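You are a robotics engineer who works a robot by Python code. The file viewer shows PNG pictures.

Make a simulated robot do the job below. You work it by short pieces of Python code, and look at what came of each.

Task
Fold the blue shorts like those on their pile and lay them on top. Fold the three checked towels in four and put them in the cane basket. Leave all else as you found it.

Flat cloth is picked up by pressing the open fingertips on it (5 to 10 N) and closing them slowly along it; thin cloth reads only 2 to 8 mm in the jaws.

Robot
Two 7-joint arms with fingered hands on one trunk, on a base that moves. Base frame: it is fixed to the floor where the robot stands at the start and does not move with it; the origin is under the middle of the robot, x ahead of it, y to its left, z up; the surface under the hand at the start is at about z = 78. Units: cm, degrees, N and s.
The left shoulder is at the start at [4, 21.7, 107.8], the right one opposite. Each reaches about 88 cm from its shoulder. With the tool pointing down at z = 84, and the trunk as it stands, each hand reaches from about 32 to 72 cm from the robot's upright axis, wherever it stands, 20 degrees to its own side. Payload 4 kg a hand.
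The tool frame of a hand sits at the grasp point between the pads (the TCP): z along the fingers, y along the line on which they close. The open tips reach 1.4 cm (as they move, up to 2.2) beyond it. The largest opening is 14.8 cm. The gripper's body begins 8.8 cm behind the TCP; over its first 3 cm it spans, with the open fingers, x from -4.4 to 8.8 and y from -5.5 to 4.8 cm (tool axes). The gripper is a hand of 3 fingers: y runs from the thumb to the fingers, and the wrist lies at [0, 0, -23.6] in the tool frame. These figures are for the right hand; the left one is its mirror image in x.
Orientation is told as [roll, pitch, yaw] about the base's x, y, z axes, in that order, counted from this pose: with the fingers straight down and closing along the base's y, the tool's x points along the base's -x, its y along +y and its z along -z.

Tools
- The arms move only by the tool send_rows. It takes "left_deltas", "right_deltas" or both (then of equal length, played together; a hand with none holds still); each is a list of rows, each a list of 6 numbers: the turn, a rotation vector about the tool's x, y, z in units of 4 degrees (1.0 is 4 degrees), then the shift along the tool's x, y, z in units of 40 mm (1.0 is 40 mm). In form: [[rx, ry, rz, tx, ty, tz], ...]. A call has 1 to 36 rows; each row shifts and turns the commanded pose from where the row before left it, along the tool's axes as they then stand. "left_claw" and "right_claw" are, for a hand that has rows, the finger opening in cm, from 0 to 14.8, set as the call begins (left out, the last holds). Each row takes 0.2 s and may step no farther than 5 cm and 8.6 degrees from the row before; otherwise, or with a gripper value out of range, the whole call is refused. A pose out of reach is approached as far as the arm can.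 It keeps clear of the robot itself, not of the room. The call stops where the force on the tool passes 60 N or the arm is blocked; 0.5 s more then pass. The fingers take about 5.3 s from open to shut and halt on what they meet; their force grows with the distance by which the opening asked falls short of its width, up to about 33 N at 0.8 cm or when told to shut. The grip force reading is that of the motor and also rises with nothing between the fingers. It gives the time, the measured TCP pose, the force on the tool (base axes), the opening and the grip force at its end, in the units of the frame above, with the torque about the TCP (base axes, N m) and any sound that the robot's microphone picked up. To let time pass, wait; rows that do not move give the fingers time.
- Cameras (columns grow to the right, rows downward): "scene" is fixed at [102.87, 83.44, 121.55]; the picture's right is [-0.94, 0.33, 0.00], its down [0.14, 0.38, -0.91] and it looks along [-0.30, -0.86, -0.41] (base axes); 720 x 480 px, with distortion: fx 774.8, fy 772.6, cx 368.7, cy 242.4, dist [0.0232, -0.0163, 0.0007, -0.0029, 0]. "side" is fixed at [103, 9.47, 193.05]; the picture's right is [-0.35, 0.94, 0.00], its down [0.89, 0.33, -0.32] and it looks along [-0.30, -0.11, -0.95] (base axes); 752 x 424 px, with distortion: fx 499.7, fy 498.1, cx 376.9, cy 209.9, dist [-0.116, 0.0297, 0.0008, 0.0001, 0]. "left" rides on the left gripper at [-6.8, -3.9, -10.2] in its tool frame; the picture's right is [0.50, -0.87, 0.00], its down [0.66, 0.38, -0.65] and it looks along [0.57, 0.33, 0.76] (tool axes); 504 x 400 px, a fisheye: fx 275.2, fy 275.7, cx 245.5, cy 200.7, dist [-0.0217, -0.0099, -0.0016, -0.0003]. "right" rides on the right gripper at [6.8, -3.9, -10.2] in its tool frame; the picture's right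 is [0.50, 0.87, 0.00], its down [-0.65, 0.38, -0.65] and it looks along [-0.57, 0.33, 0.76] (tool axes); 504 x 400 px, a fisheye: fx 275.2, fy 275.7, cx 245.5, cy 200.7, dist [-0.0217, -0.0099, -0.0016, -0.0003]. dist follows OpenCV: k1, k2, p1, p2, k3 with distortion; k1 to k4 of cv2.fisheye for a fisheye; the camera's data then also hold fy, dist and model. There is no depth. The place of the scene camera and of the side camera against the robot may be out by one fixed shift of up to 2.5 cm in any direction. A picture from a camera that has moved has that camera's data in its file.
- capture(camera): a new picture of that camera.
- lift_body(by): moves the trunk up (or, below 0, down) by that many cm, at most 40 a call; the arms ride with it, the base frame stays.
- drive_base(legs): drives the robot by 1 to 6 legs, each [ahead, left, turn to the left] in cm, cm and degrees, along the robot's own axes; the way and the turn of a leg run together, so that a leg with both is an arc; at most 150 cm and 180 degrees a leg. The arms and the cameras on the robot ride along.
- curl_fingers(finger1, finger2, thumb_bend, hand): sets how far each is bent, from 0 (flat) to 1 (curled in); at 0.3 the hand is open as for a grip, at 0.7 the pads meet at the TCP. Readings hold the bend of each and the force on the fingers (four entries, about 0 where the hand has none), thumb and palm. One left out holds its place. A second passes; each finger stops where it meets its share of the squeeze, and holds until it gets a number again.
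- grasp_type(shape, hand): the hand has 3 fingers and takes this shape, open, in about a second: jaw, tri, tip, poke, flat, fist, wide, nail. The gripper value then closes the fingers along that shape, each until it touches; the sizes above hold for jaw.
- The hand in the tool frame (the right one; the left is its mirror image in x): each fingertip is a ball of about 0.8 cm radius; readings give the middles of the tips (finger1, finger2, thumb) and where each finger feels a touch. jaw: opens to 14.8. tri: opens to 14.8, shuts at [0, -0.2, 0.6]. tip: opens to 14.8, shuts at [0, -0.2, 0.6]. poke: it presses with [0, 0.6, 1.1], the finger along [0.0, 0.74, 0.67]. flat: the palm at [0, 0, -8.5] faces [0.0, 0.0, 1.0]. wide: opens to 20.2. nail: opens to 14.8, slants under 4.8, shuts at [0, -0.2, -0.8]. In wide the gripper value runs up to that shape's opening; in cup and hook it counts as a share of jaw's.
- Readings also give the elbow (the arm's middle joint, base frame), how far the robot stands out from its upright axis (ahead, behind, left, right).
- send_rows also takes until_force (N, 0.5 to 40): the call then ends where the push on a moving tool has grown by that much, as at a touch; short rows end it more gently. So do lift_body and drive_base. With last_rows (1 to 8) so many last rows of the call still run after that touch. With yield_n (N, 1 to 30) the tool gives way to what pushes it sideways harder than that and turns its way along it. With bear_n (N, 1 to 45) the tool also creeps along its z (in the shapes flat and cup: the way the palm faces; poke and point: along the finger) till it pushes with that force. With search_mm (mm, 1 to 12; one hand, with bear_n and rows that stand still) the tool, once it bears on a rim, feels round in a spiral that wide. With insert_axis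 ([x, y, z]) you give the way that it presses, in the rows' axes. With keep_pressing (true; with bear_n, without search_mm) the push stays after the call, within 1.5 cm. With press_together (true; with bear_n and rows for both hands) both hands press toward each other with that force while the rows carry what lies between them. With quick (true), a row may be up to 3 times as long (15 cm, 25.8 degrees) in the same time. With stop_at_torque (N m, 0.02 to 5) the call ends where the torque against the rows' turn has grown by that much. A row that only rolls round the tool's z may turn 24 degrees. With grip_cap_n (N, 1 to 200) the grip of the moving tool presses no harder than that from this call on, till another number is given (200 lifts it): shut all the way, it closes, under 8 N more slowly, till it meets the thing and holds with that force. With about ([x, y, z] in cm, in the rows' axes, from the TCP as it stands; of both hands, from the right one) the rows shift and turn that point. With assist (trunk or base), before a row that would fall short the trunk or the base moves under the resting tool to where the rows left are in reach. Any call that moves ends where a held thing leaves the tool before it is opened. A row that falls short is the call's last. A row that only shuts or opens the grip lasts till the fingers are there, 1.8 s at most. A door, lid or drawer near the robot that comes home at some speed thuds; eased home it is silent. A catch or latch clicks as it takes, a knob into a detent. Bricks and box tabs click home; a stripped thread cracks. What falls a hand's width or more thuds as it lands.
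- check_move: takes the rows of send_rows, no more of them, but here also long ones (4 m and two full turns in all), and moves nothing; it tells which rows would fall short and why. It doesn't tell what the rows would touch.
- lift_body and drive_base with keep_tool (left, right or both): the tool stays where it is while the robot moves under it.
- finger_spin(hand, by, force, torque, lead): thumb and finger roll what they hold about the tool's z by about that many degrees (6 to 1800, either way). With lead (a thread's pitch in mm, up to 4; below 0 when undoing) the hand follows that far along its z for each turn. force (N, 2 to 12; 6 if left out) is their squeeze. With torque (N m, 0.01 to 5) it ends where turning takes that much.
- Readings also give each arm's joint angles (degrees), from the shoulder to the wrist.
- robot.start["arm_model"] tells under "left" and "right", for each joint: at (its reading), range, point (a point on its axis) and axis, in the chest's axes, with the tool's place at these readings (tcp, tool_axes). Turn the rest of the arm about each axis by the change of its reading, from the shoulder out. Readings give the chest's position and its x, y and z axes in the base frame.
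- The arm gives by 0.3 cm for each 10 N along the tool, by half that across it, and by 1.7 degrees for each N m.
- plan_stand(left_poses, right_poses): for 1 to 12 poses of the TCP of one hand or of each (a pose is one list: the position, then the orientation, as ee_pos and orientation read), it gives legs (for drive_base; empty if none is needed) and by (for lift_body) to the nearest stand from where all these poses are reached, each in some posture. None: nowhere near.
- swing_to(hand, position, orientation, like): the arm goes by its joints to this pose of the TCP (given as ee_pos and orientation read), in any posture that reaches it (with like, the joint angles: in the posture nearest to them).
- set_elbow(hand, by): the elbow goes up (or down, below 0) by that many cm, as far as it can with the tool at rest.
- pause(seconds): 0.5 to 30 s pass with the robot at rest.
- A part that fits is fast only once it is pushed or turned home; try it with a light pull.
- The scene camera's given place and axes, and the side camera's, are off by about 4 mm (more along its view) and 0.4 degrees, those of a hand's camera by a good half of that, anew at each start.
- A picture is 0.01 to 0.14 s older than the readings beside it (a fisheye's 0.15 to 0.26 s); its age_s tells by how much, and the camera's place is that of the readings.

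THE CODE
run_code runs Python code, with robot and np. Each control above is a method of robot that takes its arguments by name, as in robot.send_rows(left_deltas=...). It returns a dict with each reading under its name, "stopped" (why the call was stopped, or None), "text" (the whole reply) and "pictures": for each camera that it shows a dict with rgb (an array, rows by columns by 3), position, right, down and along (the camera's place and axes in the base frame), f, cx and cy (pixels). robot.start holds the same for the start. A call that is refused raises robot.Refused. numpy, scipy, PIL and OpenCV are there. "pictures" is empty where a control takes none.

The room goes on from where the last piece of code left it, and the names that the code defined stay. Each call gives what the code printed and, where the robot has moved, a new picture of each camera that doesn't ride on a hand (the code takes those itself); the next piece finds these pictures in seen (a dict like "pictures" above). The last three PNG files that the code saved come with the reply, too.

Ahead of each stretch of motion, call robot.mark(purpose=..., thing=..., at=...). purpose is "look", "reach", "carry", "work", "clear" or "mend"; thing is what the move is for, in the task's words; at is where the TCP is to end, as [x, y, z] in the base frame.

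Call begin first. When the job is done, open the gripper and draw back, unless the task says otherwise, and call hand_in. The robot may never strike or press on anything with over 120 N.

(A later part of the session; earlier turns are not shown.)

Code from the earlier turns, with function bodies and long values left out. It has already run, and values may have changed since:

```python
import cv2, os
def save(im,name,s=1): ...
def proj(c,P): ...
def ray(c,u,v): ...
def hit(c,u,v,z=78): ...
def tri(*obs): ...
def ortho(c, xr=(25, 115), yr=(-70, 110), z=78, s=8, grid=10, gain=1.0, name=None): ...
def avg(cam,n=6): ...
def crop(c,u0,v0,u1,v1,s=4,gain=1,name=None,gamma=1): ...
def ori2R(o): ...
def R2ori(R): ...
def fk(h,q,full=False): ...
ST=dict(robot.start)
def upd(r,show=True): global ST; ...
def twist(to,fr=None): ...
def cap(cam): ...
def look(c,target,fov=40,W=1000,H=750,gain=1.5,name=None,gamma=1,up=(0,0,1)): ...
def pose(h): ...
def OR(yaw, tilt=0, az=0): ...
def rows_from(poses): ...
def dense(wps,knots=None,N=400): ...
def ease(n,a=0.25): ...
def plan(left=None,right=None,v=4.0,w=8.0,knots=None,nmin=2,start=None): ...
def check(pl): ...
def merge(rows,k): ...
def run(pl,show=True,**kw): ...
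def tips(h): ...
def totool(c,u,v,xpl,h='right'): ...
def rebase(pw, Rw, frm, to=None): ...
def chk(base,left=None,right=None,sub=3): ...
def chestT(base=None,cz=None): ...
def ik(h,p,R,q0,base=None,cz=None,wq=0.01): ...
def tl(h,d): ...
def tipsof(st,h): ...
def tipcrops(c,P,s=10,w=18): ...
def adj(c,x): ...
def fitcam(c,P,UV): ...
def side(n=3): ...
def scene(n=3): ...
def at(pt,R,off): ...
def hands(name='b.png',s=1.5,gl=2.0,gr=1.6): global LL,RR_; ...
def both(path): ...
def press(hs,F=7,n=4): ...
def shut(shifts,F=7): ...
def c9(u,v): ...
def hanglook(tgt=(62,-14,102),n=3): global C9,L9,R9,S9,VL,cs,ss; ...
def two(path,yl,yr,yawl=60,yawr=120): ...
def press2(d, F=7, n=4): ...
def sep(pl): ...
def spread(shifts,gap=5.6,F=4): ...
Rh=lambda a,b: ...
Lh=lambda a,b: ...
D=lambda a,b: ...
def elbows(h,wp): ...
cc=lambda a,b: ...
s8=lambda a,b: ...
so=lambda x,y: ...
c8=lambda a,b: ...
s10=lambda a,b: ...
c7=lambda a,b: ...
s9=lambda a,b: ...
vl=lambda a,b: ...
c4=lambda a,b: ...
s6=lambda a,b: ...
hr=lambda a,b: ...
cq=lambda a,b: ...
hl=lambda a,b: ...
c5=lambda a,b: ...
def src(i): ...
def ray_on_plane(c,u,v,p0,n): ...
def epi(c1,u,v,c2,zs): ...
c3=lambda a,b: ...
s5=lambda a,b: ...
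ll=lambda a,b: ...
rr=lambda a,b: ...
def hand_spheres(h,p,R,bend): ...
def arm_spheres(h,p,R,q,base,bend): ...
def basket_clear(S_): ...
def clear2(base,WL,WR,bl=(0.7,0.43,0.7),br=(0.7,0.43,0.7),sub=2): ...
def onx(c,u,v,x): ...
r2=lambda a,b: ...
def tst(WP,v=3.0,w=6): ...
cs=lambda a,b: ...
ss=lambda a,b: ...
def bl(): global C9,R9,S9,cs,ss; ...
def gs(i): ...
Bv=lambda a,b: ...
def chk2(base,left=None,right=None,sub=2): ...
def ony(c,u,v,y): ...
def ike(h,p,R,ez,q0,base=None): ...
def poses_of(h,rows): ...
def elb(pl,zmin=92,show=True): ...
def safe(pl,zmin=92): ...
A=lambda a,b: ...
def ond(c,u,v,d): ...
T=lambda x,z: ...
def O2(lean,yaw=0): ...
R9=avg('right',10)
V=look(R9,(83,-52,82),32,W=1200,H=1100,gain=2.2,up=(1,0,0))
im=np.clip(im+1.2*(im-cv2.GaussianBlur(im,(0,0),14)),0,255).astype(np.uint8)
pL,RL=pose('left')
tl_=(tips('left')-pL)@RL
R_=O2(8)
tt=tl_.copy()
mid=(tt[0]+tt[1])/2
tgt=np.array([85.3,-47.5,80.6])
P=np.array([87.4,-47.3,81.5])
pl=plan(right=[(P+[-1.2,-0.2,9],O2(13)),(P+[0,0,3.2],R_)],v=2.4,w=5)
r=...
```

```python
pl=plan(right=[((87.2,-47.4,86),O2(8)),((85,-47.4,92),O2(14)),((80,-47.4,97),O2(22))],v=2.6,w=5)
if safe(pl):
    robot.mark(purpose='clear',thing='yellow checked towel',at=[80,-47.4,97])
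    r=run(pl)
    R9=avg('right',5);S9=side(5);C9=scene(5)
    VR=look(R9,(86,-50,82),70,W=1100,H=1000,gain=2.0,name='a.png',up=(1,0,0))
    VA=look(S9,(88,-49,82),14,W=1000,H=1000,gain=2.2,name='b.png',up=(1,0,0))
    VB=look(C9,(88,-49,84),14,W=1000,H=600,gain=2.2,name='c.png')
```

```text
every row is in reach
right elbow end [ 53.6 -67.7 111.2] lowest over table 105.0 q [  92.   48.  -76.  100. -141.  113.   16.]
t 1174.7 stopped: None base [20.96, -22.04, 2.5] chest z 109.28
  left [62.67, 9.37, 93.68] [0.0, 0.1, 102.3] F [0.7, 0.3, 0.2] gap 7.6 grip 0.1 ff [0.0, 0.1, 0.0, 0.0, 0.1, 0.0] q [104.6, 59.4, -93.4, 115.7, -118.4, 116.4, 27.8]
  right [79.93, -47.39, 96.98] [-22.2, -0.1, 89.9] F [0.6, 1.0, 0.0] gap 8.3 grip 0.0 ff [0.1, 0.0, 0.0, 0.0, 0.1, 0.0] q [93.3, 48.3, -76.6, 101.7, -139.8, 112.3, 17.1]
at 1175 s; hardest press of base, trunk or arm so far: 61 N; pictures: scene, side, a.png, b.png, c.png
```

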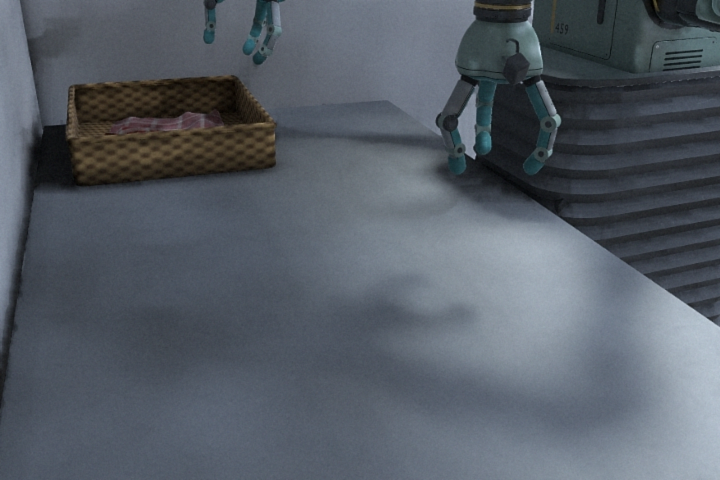

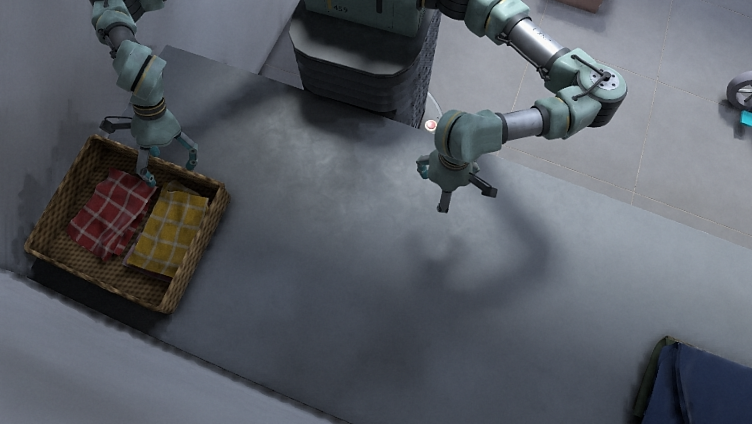

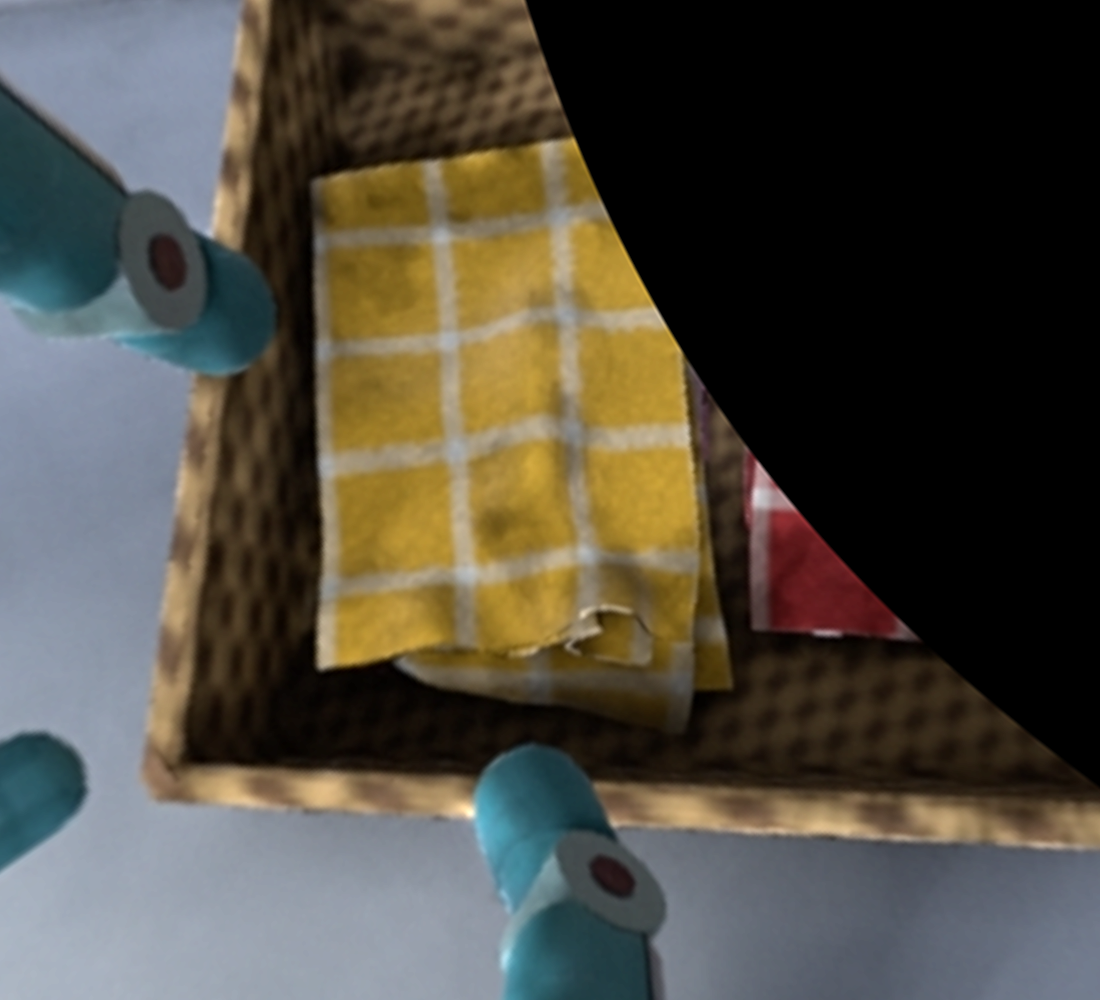

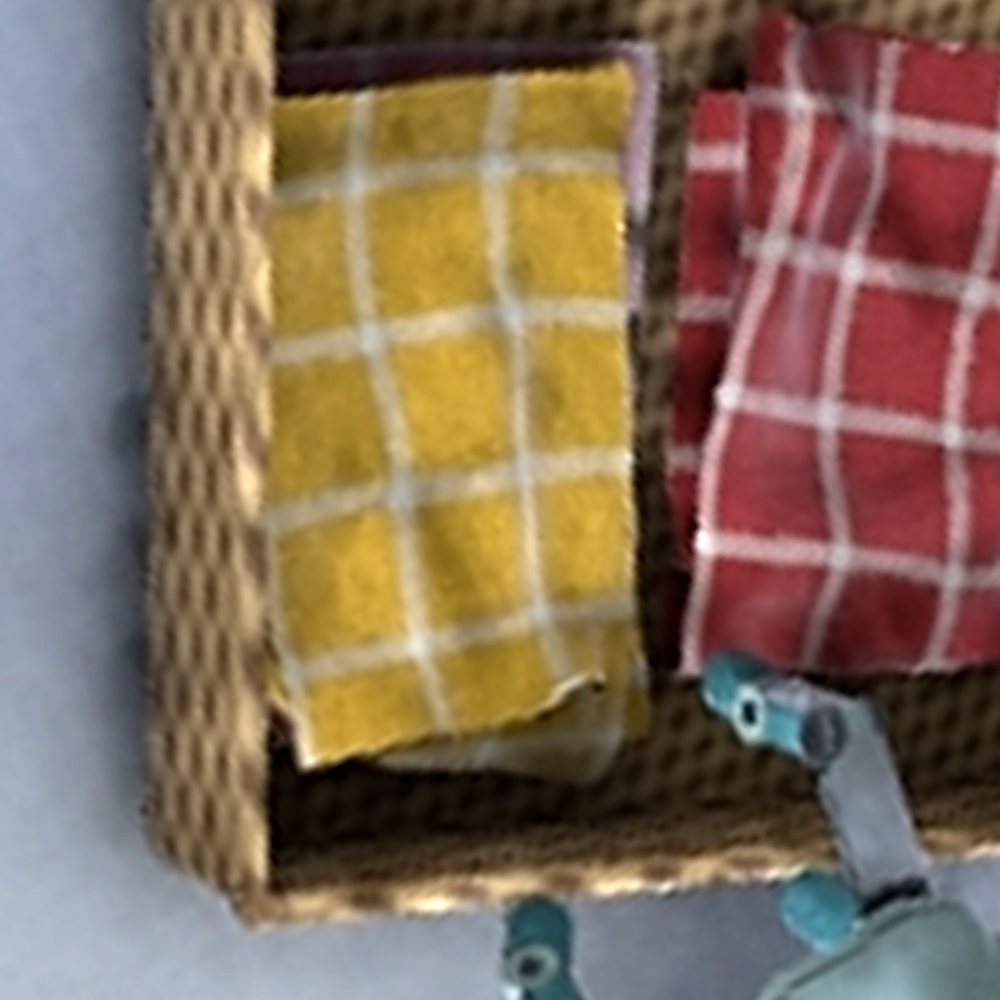

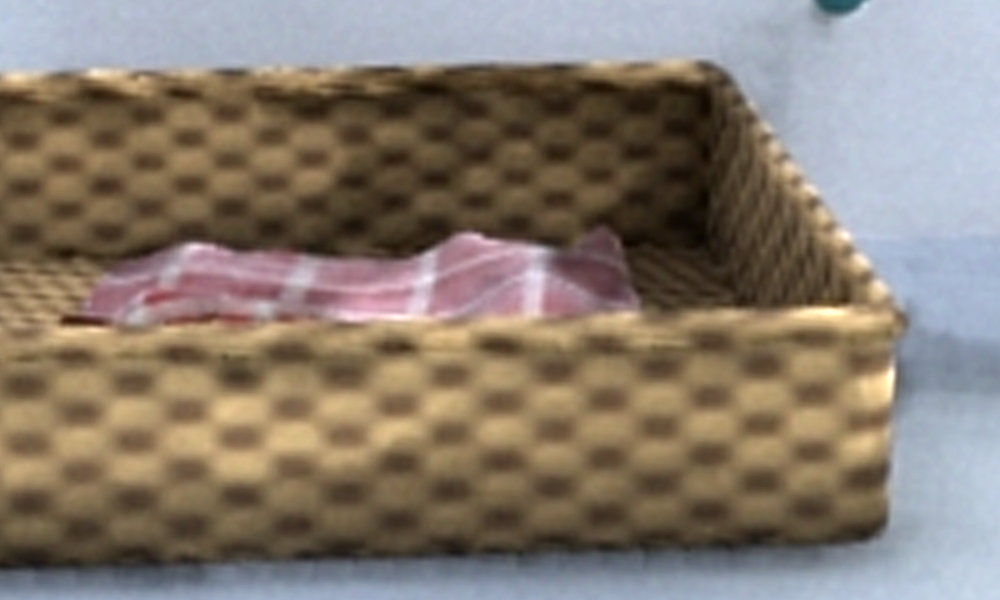

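```python
pairs={'r1c1':((441,233),(355,180)),'r2c1':((449,342),(370,338)),'r2c2':((566,316),(510,313)),'r3c1':((455,451),(399,492)),'r3c2':((572,433),(521,467)),'r4c1':((463,575),(418,646)),'r4c2':((586,558),(540,616)),'r4c0':((329,590),(288,673)),'end c2':((592,612),(565,682)),'corner+y':((318,668),(302,768))}
for k,(a,b) in pairs.items():
    p,e=tri((VR,*a),(VA,*b));print(k,p.round(1),round(e[0],2))
s0=robot.start['pictures']['side'];c0=robot.start['pictures']['scene']
save(np.vstack([np.clip(s0['rgb']*1.5,0,255),np.clip(S9['rgb']*1.5,0,255)]).astype(np.uint8),'a.png',1.6)
o0=ortho(s0,xr=(70,112),yr=(-82,-30),z=86,s=12,grid=5,gain=2.0);o1=ortho(S9,xr=(70,112),yr=(-82,-30),z=86,s=12,grid=5,gain=2.0)
save(np.hstack([o0,o1]),'b.png')
save(np.hstack([crop(s0,600,290,752,424,5,2.4),crop(S9,600,290,752,424,5,2.4)]),'c.png')
```

```text
r1c1 [ 97.9 -45.1  80. ] 0.07
r2c1 [ 93.1 -45.6  80. ] 0.06
r2c2 [ 93.7 -50.3  80.3] 0.06
r3c1 [ 88.3 -46.2  80.7] 0.04
r3c2 [ 88.8 -50.6  80.5] 0.05
r4c1 [ 83.5 -46.7  81. ] 0.09
r4c2 [ 84.1 -51.1  80.8] 0.05
r4c0 [ 83.1 -41.9  81.6] 0.03
end c2 [ 82.1 -51.4  81.9] 0.04
corner+y [ 80.3 -42.1  82.3] 0.07
at 1175 s; hardest press of base, trunk or arm so far: 61 N; pictures: a.png, b.png, c.png
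```

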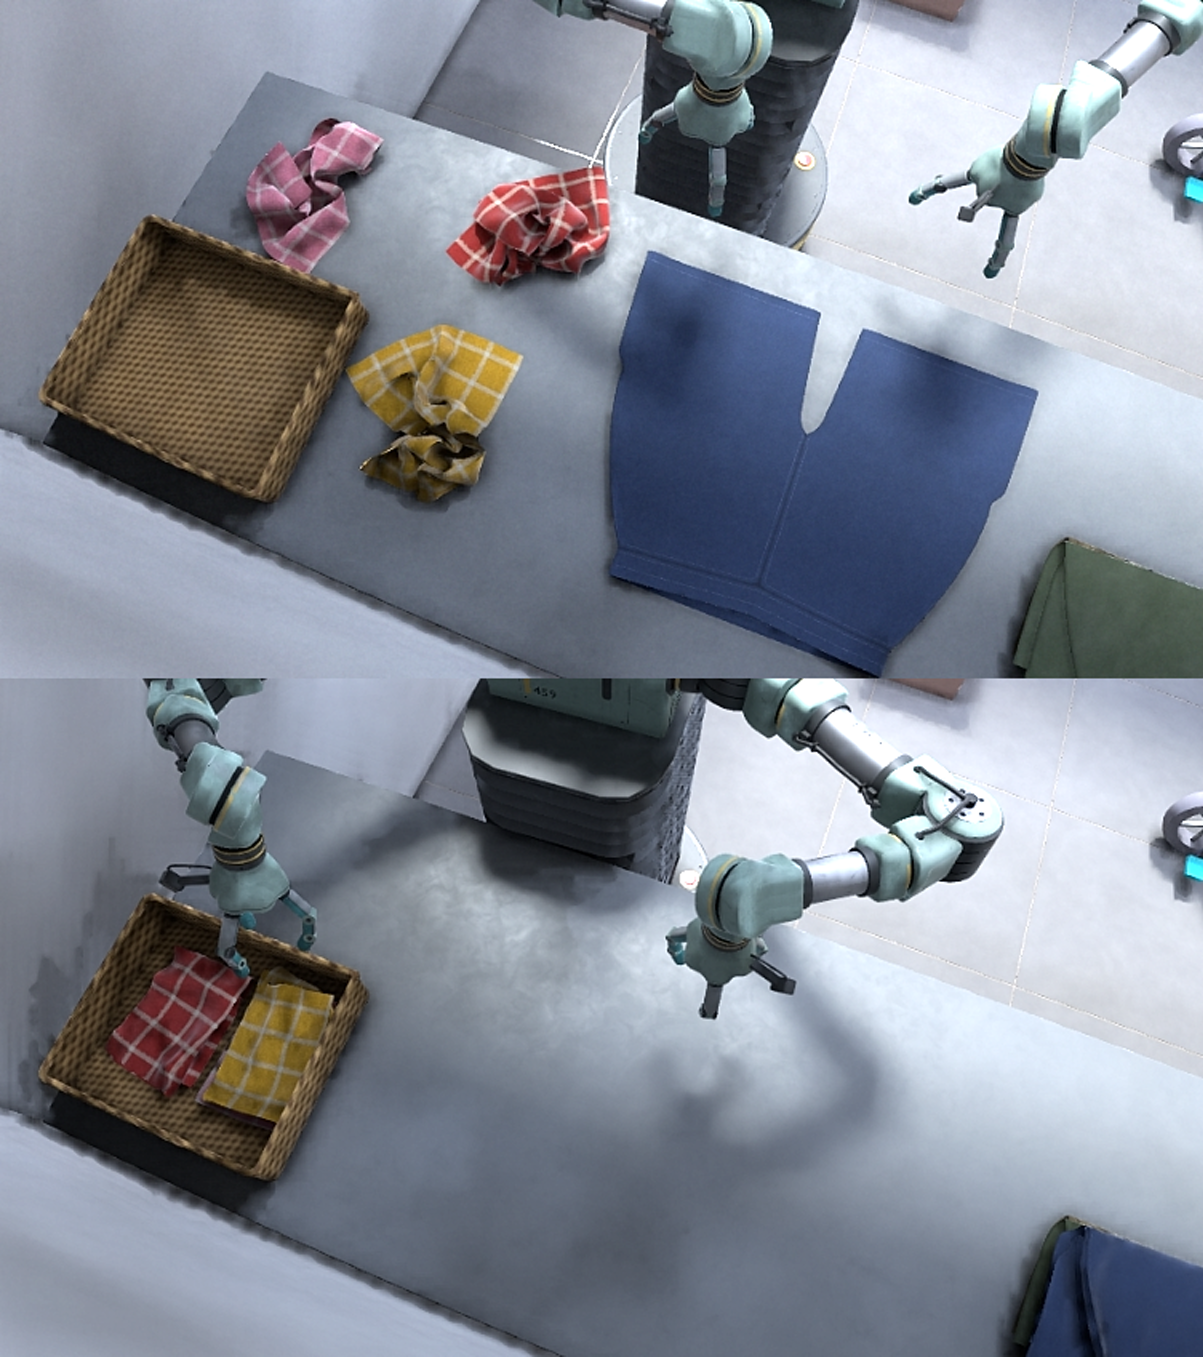

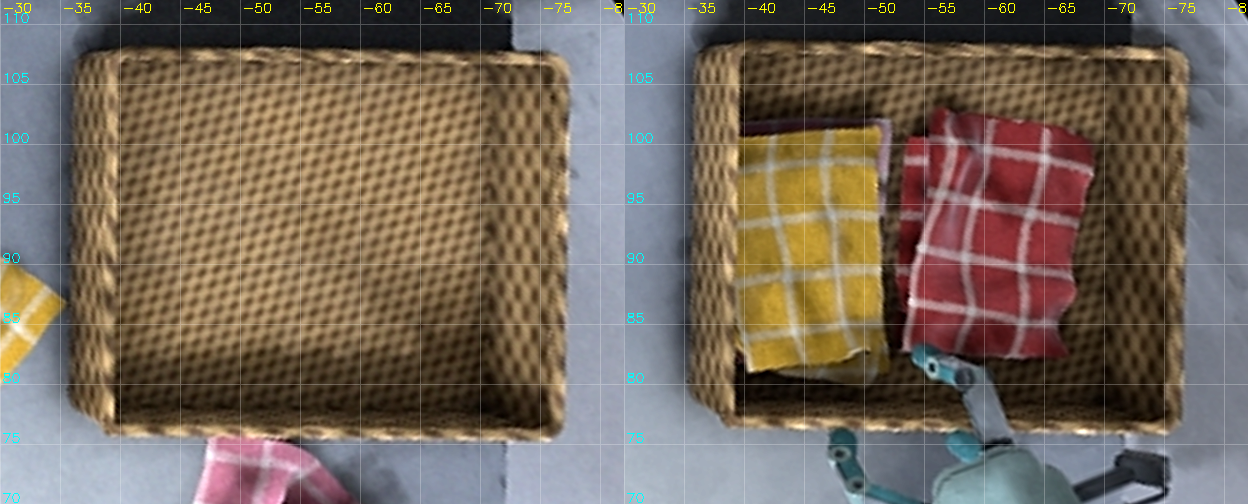

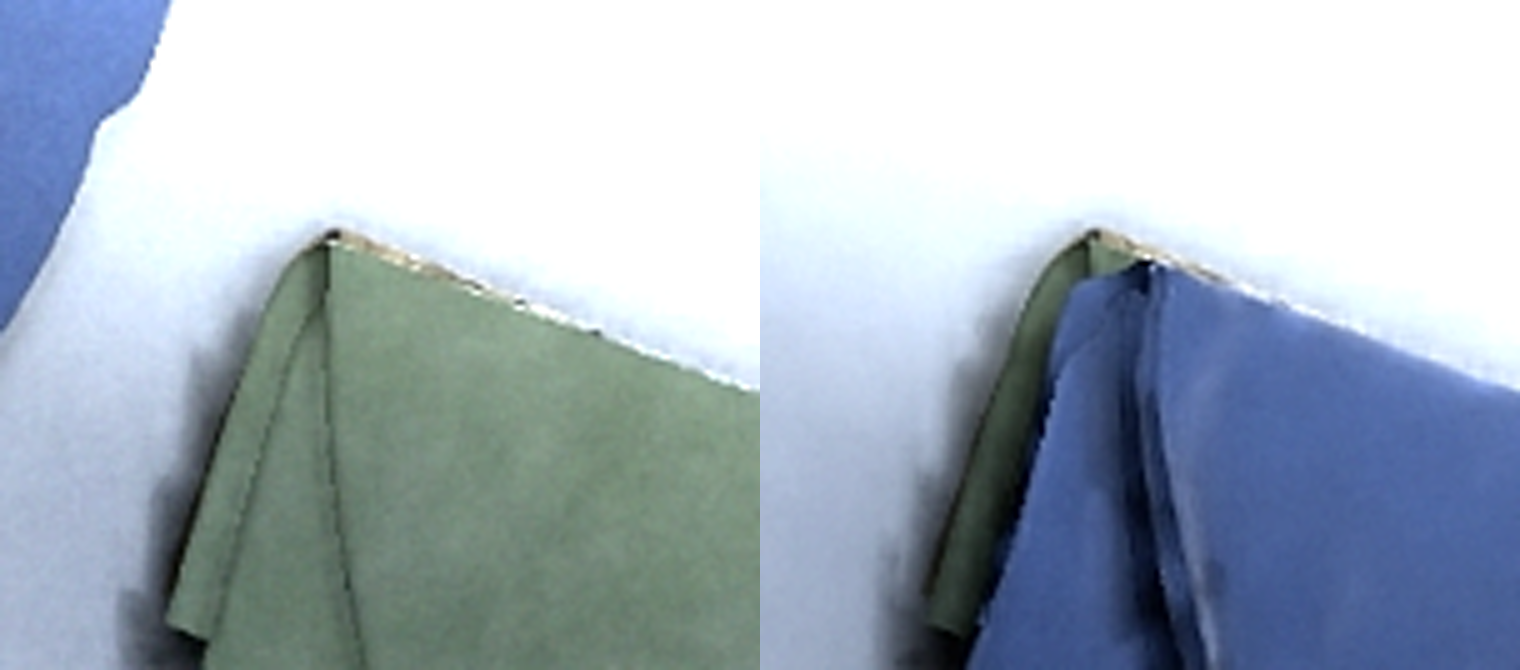

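```python
VA2=look(S9,(92,-64,80),13,W=1000,H=1000,gain=2.2,name='b.png',up=(1,0,0))
VB2=look(C9,(92,-64,81),11,W=1200,H=500,gain=2.2,name='c.png')
print(ST['right_ee_pos'])
save(np.clip(R9['rgb']*1.8,0,255).astype(np.uint8),'a.png',2)
```

```text
[79.93, -47.39, 96.98]
at 1175 s; hardest press of base, trunk or arm so far: 61 N; pictures: b.png, c.png, a.png
```

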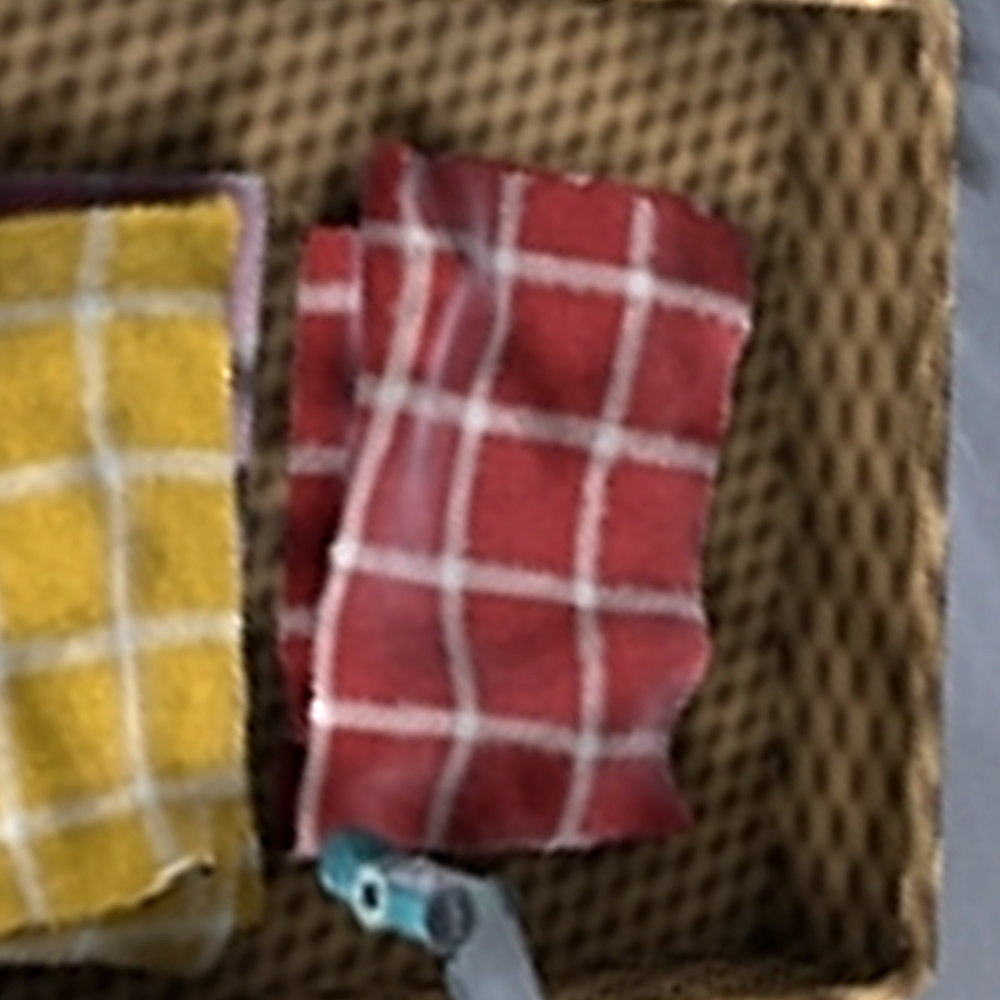

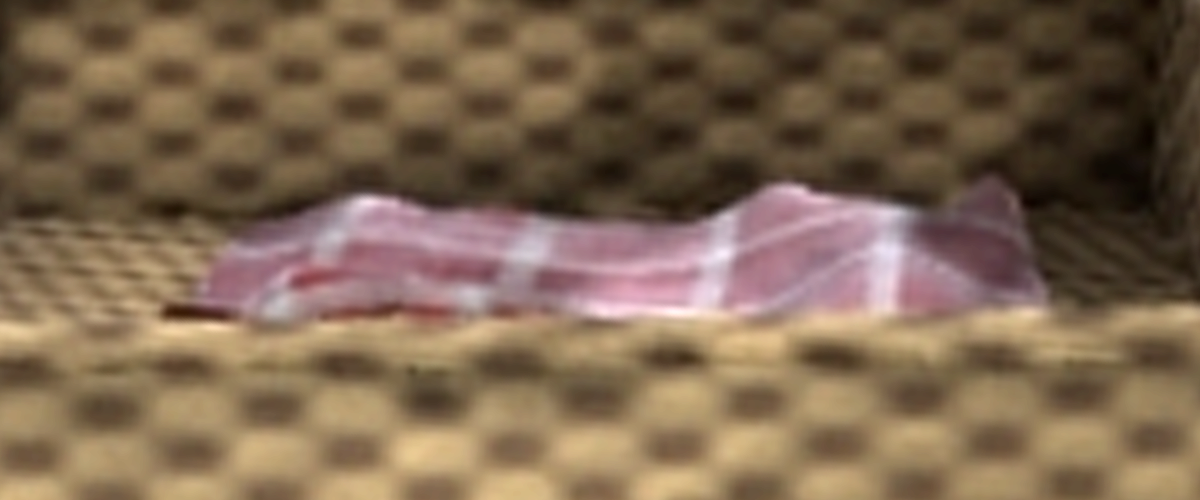

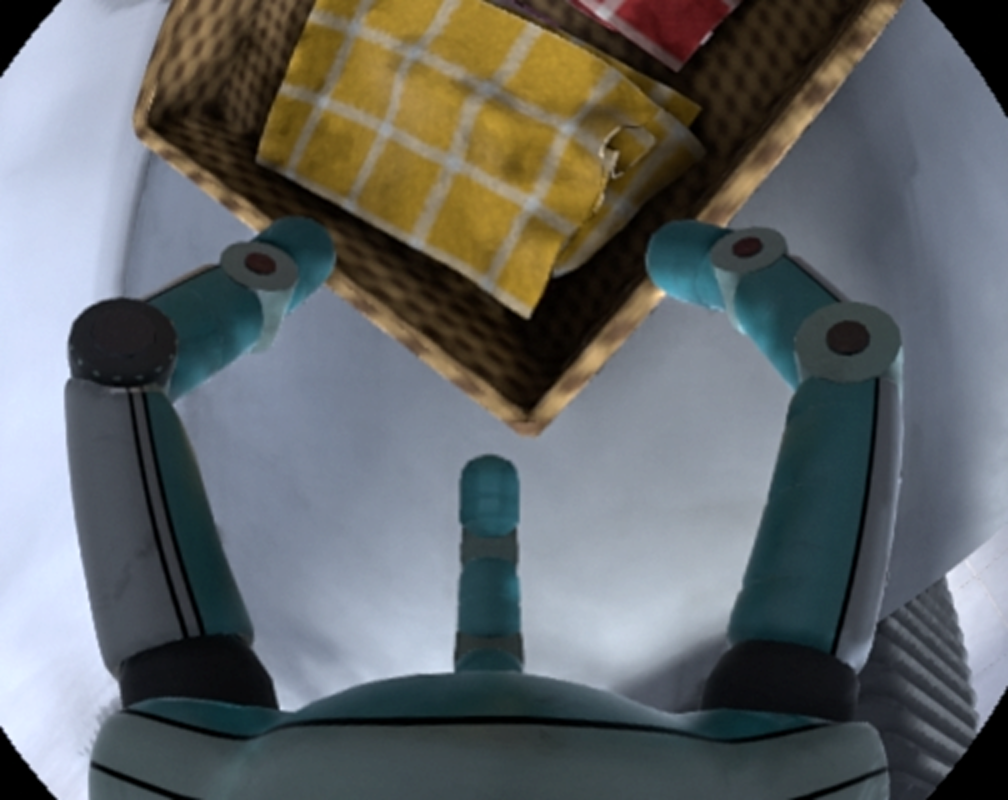

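```python
for k,(a,b) in {'corner':((993,178),(690,825)),'bump':((780,186),(708,655)),'far':((360,197),(750,322)),'mid':((535,220),(712,460)),'ridge':((290,290),(418,240)),'ridge2':((480,295),(390,395)),'r4':((885,250),(465,725))}.items():
    p,e=tri((VB2,*a),(VA2,*b));print(k,p.round(1),round(e[0],2))
```

```text
corner [ 81.4 -70.5  81. ] 0.05
bump [ 86.8 -71.4  80.6] 0.0
far [ 97.4 -73.5  80.1] 0.13
mid [ 92.9 -72.3  79.6] 0.08
ridge [ 99.9 -60.3  81.1] 0.18
ridge2 [ 95.3 -59.3  81.2] 0.11
r4 [ 85.3 -61.8  81.4] 0.06
at 1175 s; hardest press of base, trunk or arm so far: 61 N; pictures: none, as the robot has not moved
```

```python
pl=plan(right=[((72,-46.5,100),O2(18)),((61,-45,101),O2(10))],v=3.5,w=6)
if safe(pl):
    robot.mark(purpose='clear',thing='cane basket',at=[61,-45,101])
    r=run(pl,right_claw=14.8)
    print(r['text'][-400:])
    bl()
```

```text
every row is in reach
right elbow end [ 50.2 -70.5 115. ] lowest over table 111.9 q [ 101.   54.  -71.  128. -126.  133.   30.]
t 1176.7 stopped: None base [20.96, -22.04, 2.5] chest z 109.24
  left [62.69, 9.37, 93.68] [0.0, 0.1, 102.3] F [1.0, 0.7, 0.0] gap 7.6 grip 0.0 ff [0.1, 0.1, 0.1, 0.1, 0.0, 0.0] q [104.6, 59.3, -93.4, 115.7, -118.4, 116.5, 27.7]
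  right [61.07, -45.01, 101.06] [-10.0, 0.0, 89.9] F [0.4, -0.1, 0.1] gap 14.8 grip 0.2 ff [0.1, 0.1, 0.0, 0.0, 0.0, 0.0] q [100.9, 53.4, -69.8, 128.8, -126.7, 134.7, 29.4]
rn about the tool's z of: [160.0, -210.0]
the trunk leant on something, up to 5 N
trunk travel left (down, up): [-26.4, 24.2]
robot x, y, heading: [20.96, -22.04, 2.5]
stands out: [51.0, 28.0, 58.0, 56.0]
chest position: [21.56, -22.28, 109.24]
chest axes: [[0.9993, 0.0377, -0.0039], [-0.0377, 0.9993, -0.0002], [0.0039, 0.0004, 1.0]]
hardest press of base, trunk or arm so far: 61 N
stops so far: 2
at 1177 s; hardest press of base, trunk or arm so far: 61 N; pictures: scene, side, c.png, b.png, a.png
```

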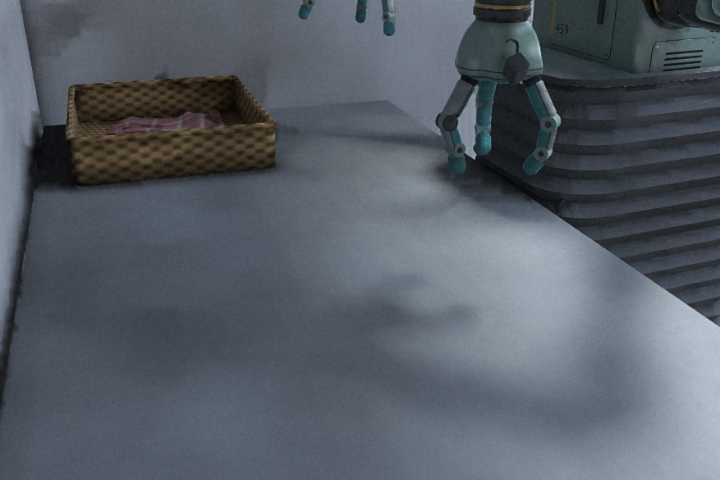

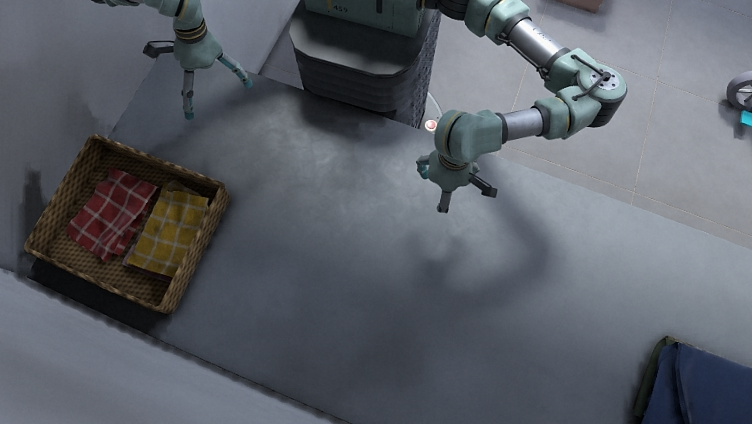

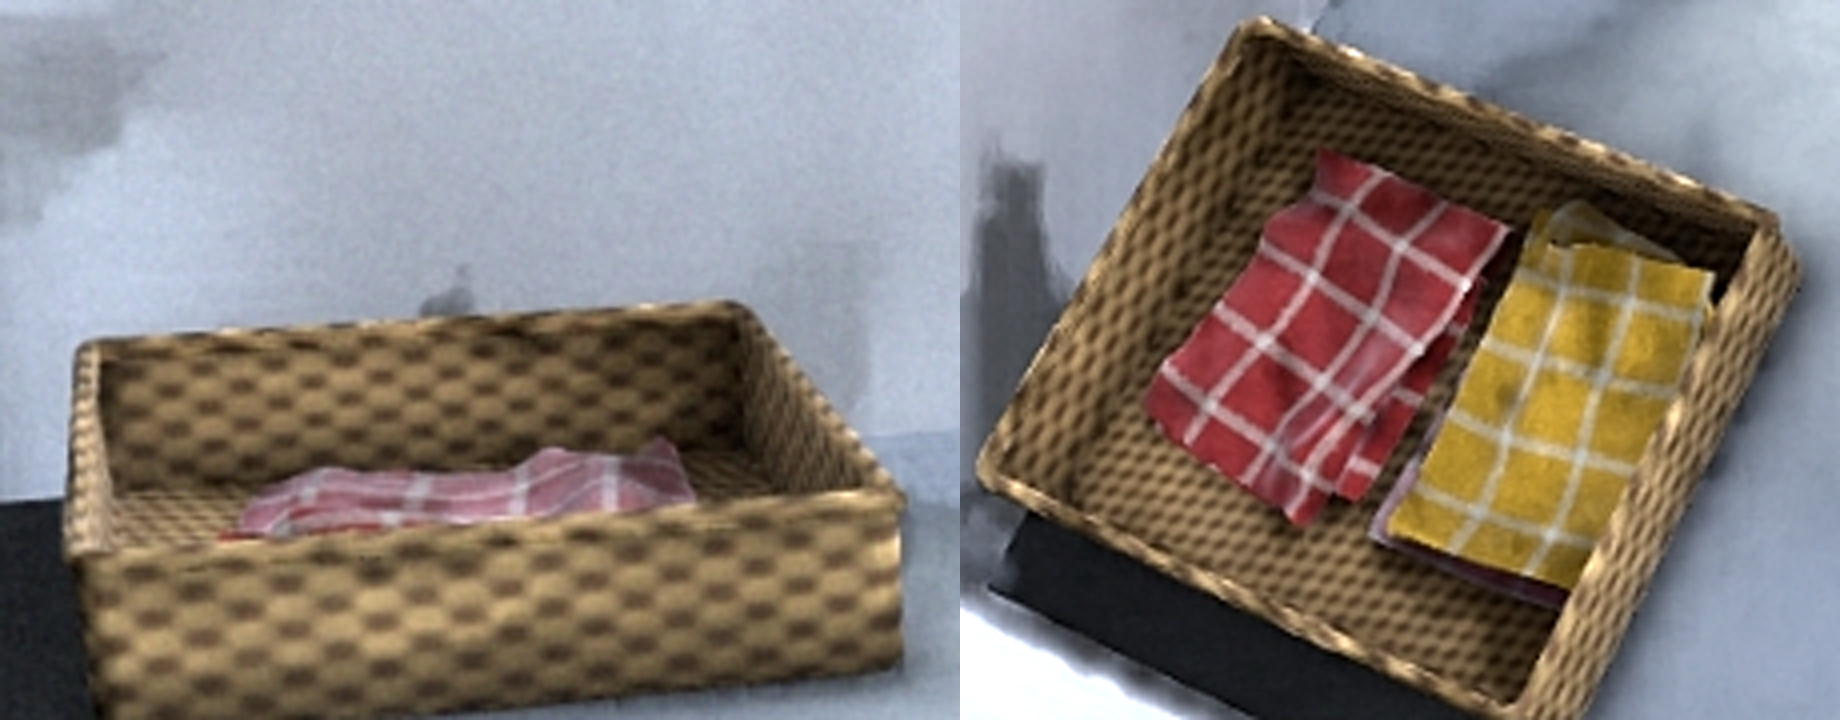

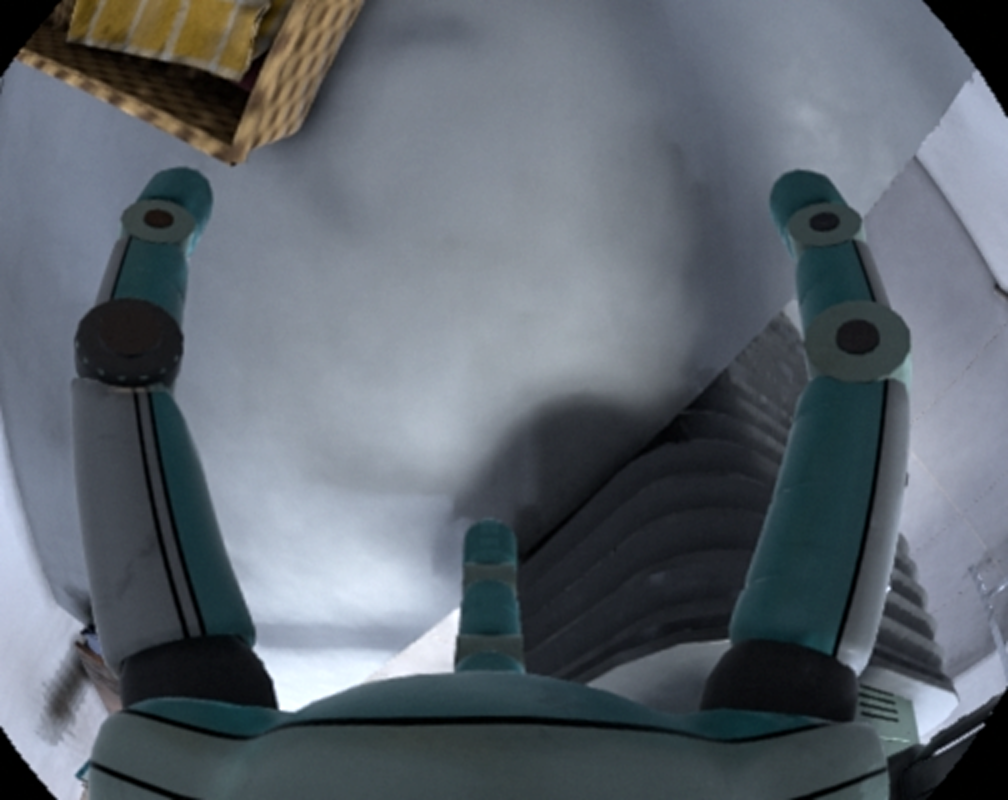

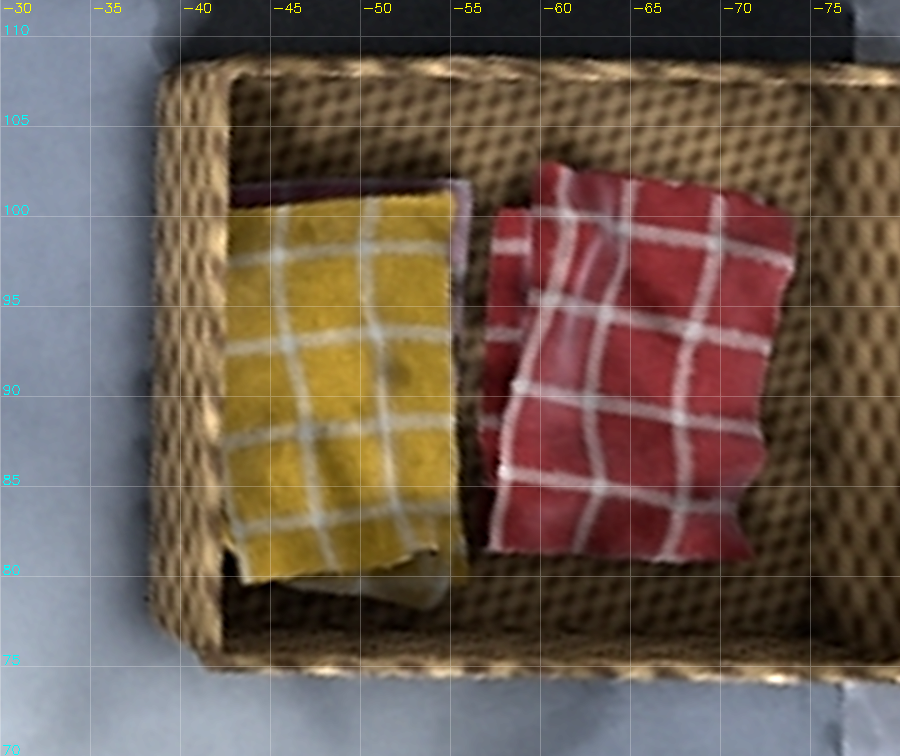

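```python
robot.mark(purpose='clear',thing='table',at=[51,-45.4,101])
r=upd(robot.drive_base(legs=[[-10,0,0]]))
print(r['text'][-420:])
S9=side(4)
save(np.clip(S9['rgb']*1.6,0,255).astype(np.uint8),'a.png',2)
```

```text
t 1178.7 stopped: None base [11.09, -22.3, 2.4] chest z 109.24
  left [52.79, 9.06, 93.62] [0.1, 0.1, 102.4] F [0.8, 0.0, 0.0] gap 7.6 grip 0.1 ff [0.0, 0.0, 0.0, 0.0, 0.0, 0.1] q [104.6, 59.3, -93.4, 115.6, -118.4, 116.4, 27.7]
  right [51.29, -45.25, 100.99] [-9.9, 0.0, 90.0] F [-0.1, -0.2, -0.4] gap 14.8 grip 0.1 ff [0.0, 0.0, 0.1, 0.0, 0.0, 0.1] q [100.8, 53.3, -69.9, 128.7, -126.7, 134.7, 29.4]
right_joint angles: [100.8, 53.3, -69.9, 128.7, -126.7, 134.7, 29.4]
right_elbow: [40.6, -70.8, 114.9]
trunk travel left (down, up): [-26.3, 24.3]
robot x, y, heading: [11.09, -22.3, 2.4]
stands out: [51.0, 28.0, 58.0, 56.0]
chest position: [11.71, -22.66, 109.24]
chest axes: [[0.9992, 0.0396, -0.0047], [-0.0396, 0.9992, -0.0002], [0.0047, 0.0004, 1.0]]
hardest press of base, trunk or arm so far: 61 N
stops so far: 2
at 1179 s; hardest press of base, trunk or arm so far: 61 N; pictures: scene, side, a.png
```

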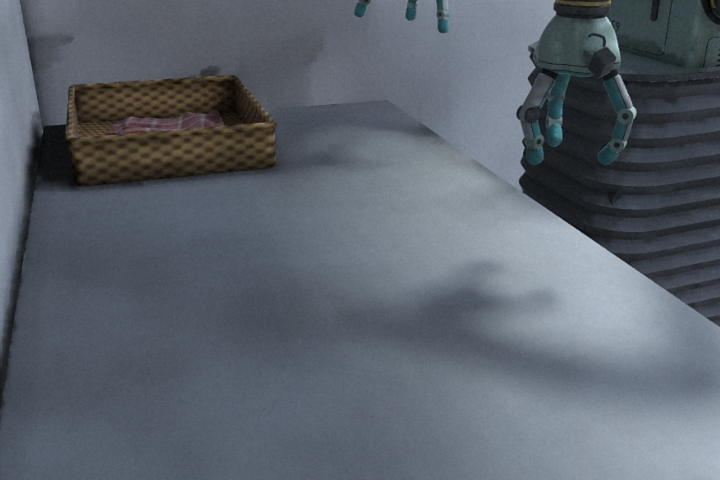

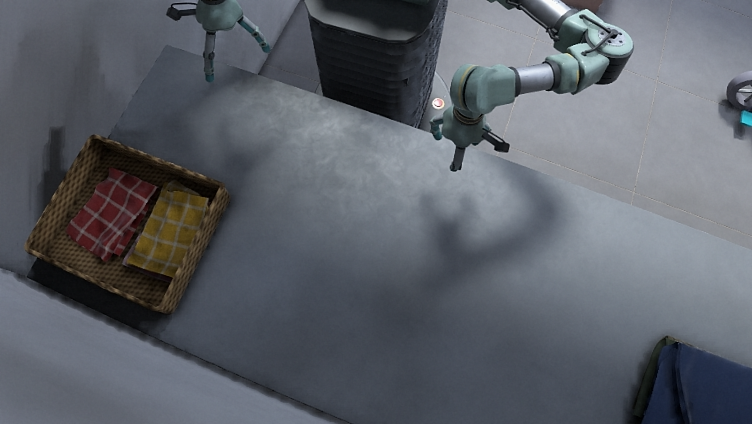

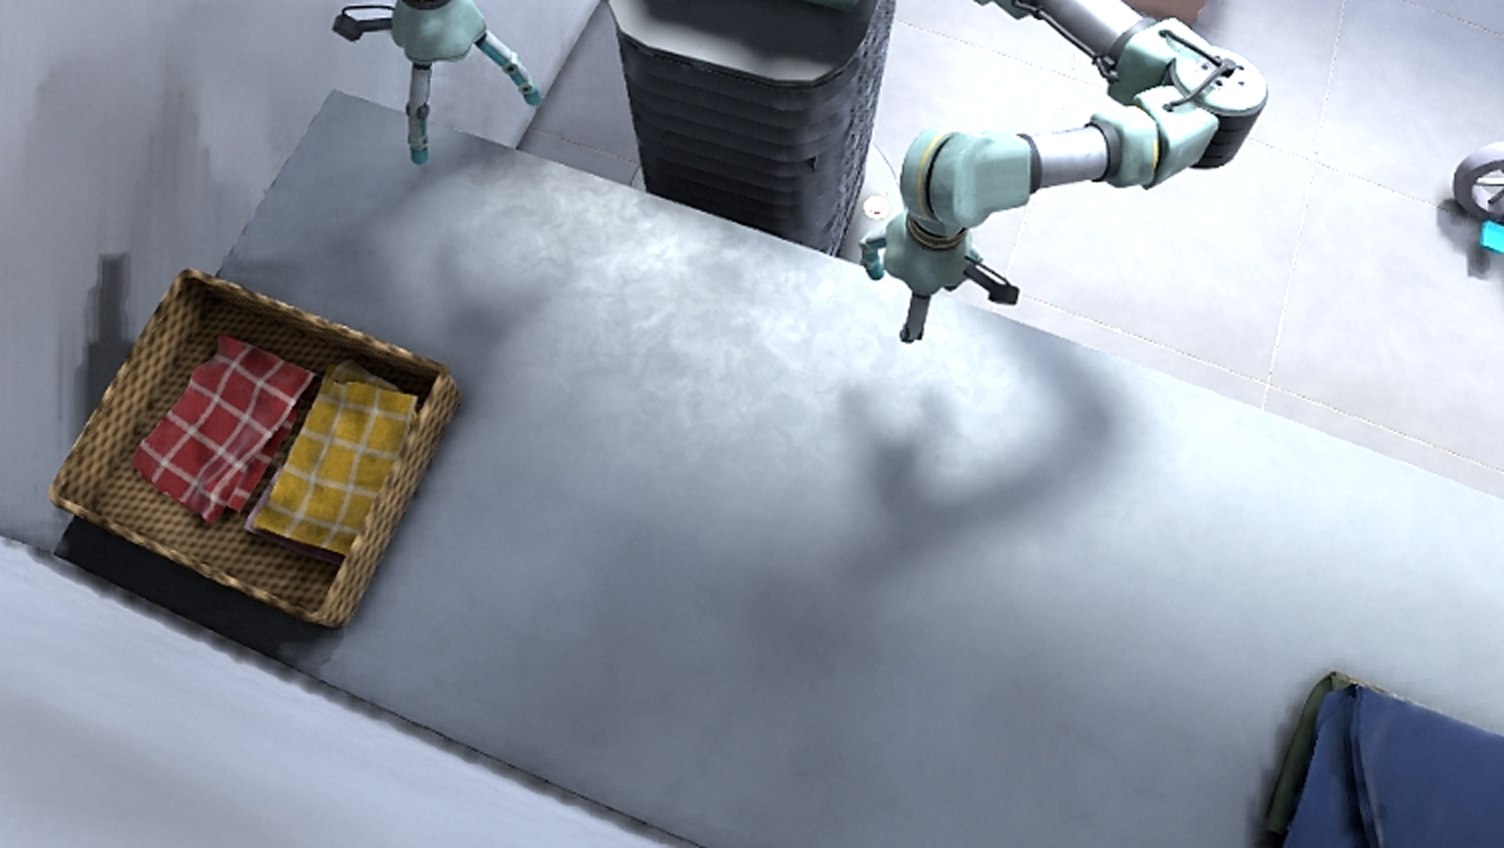

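Request:
hand_in()

```text
Handed in.
```

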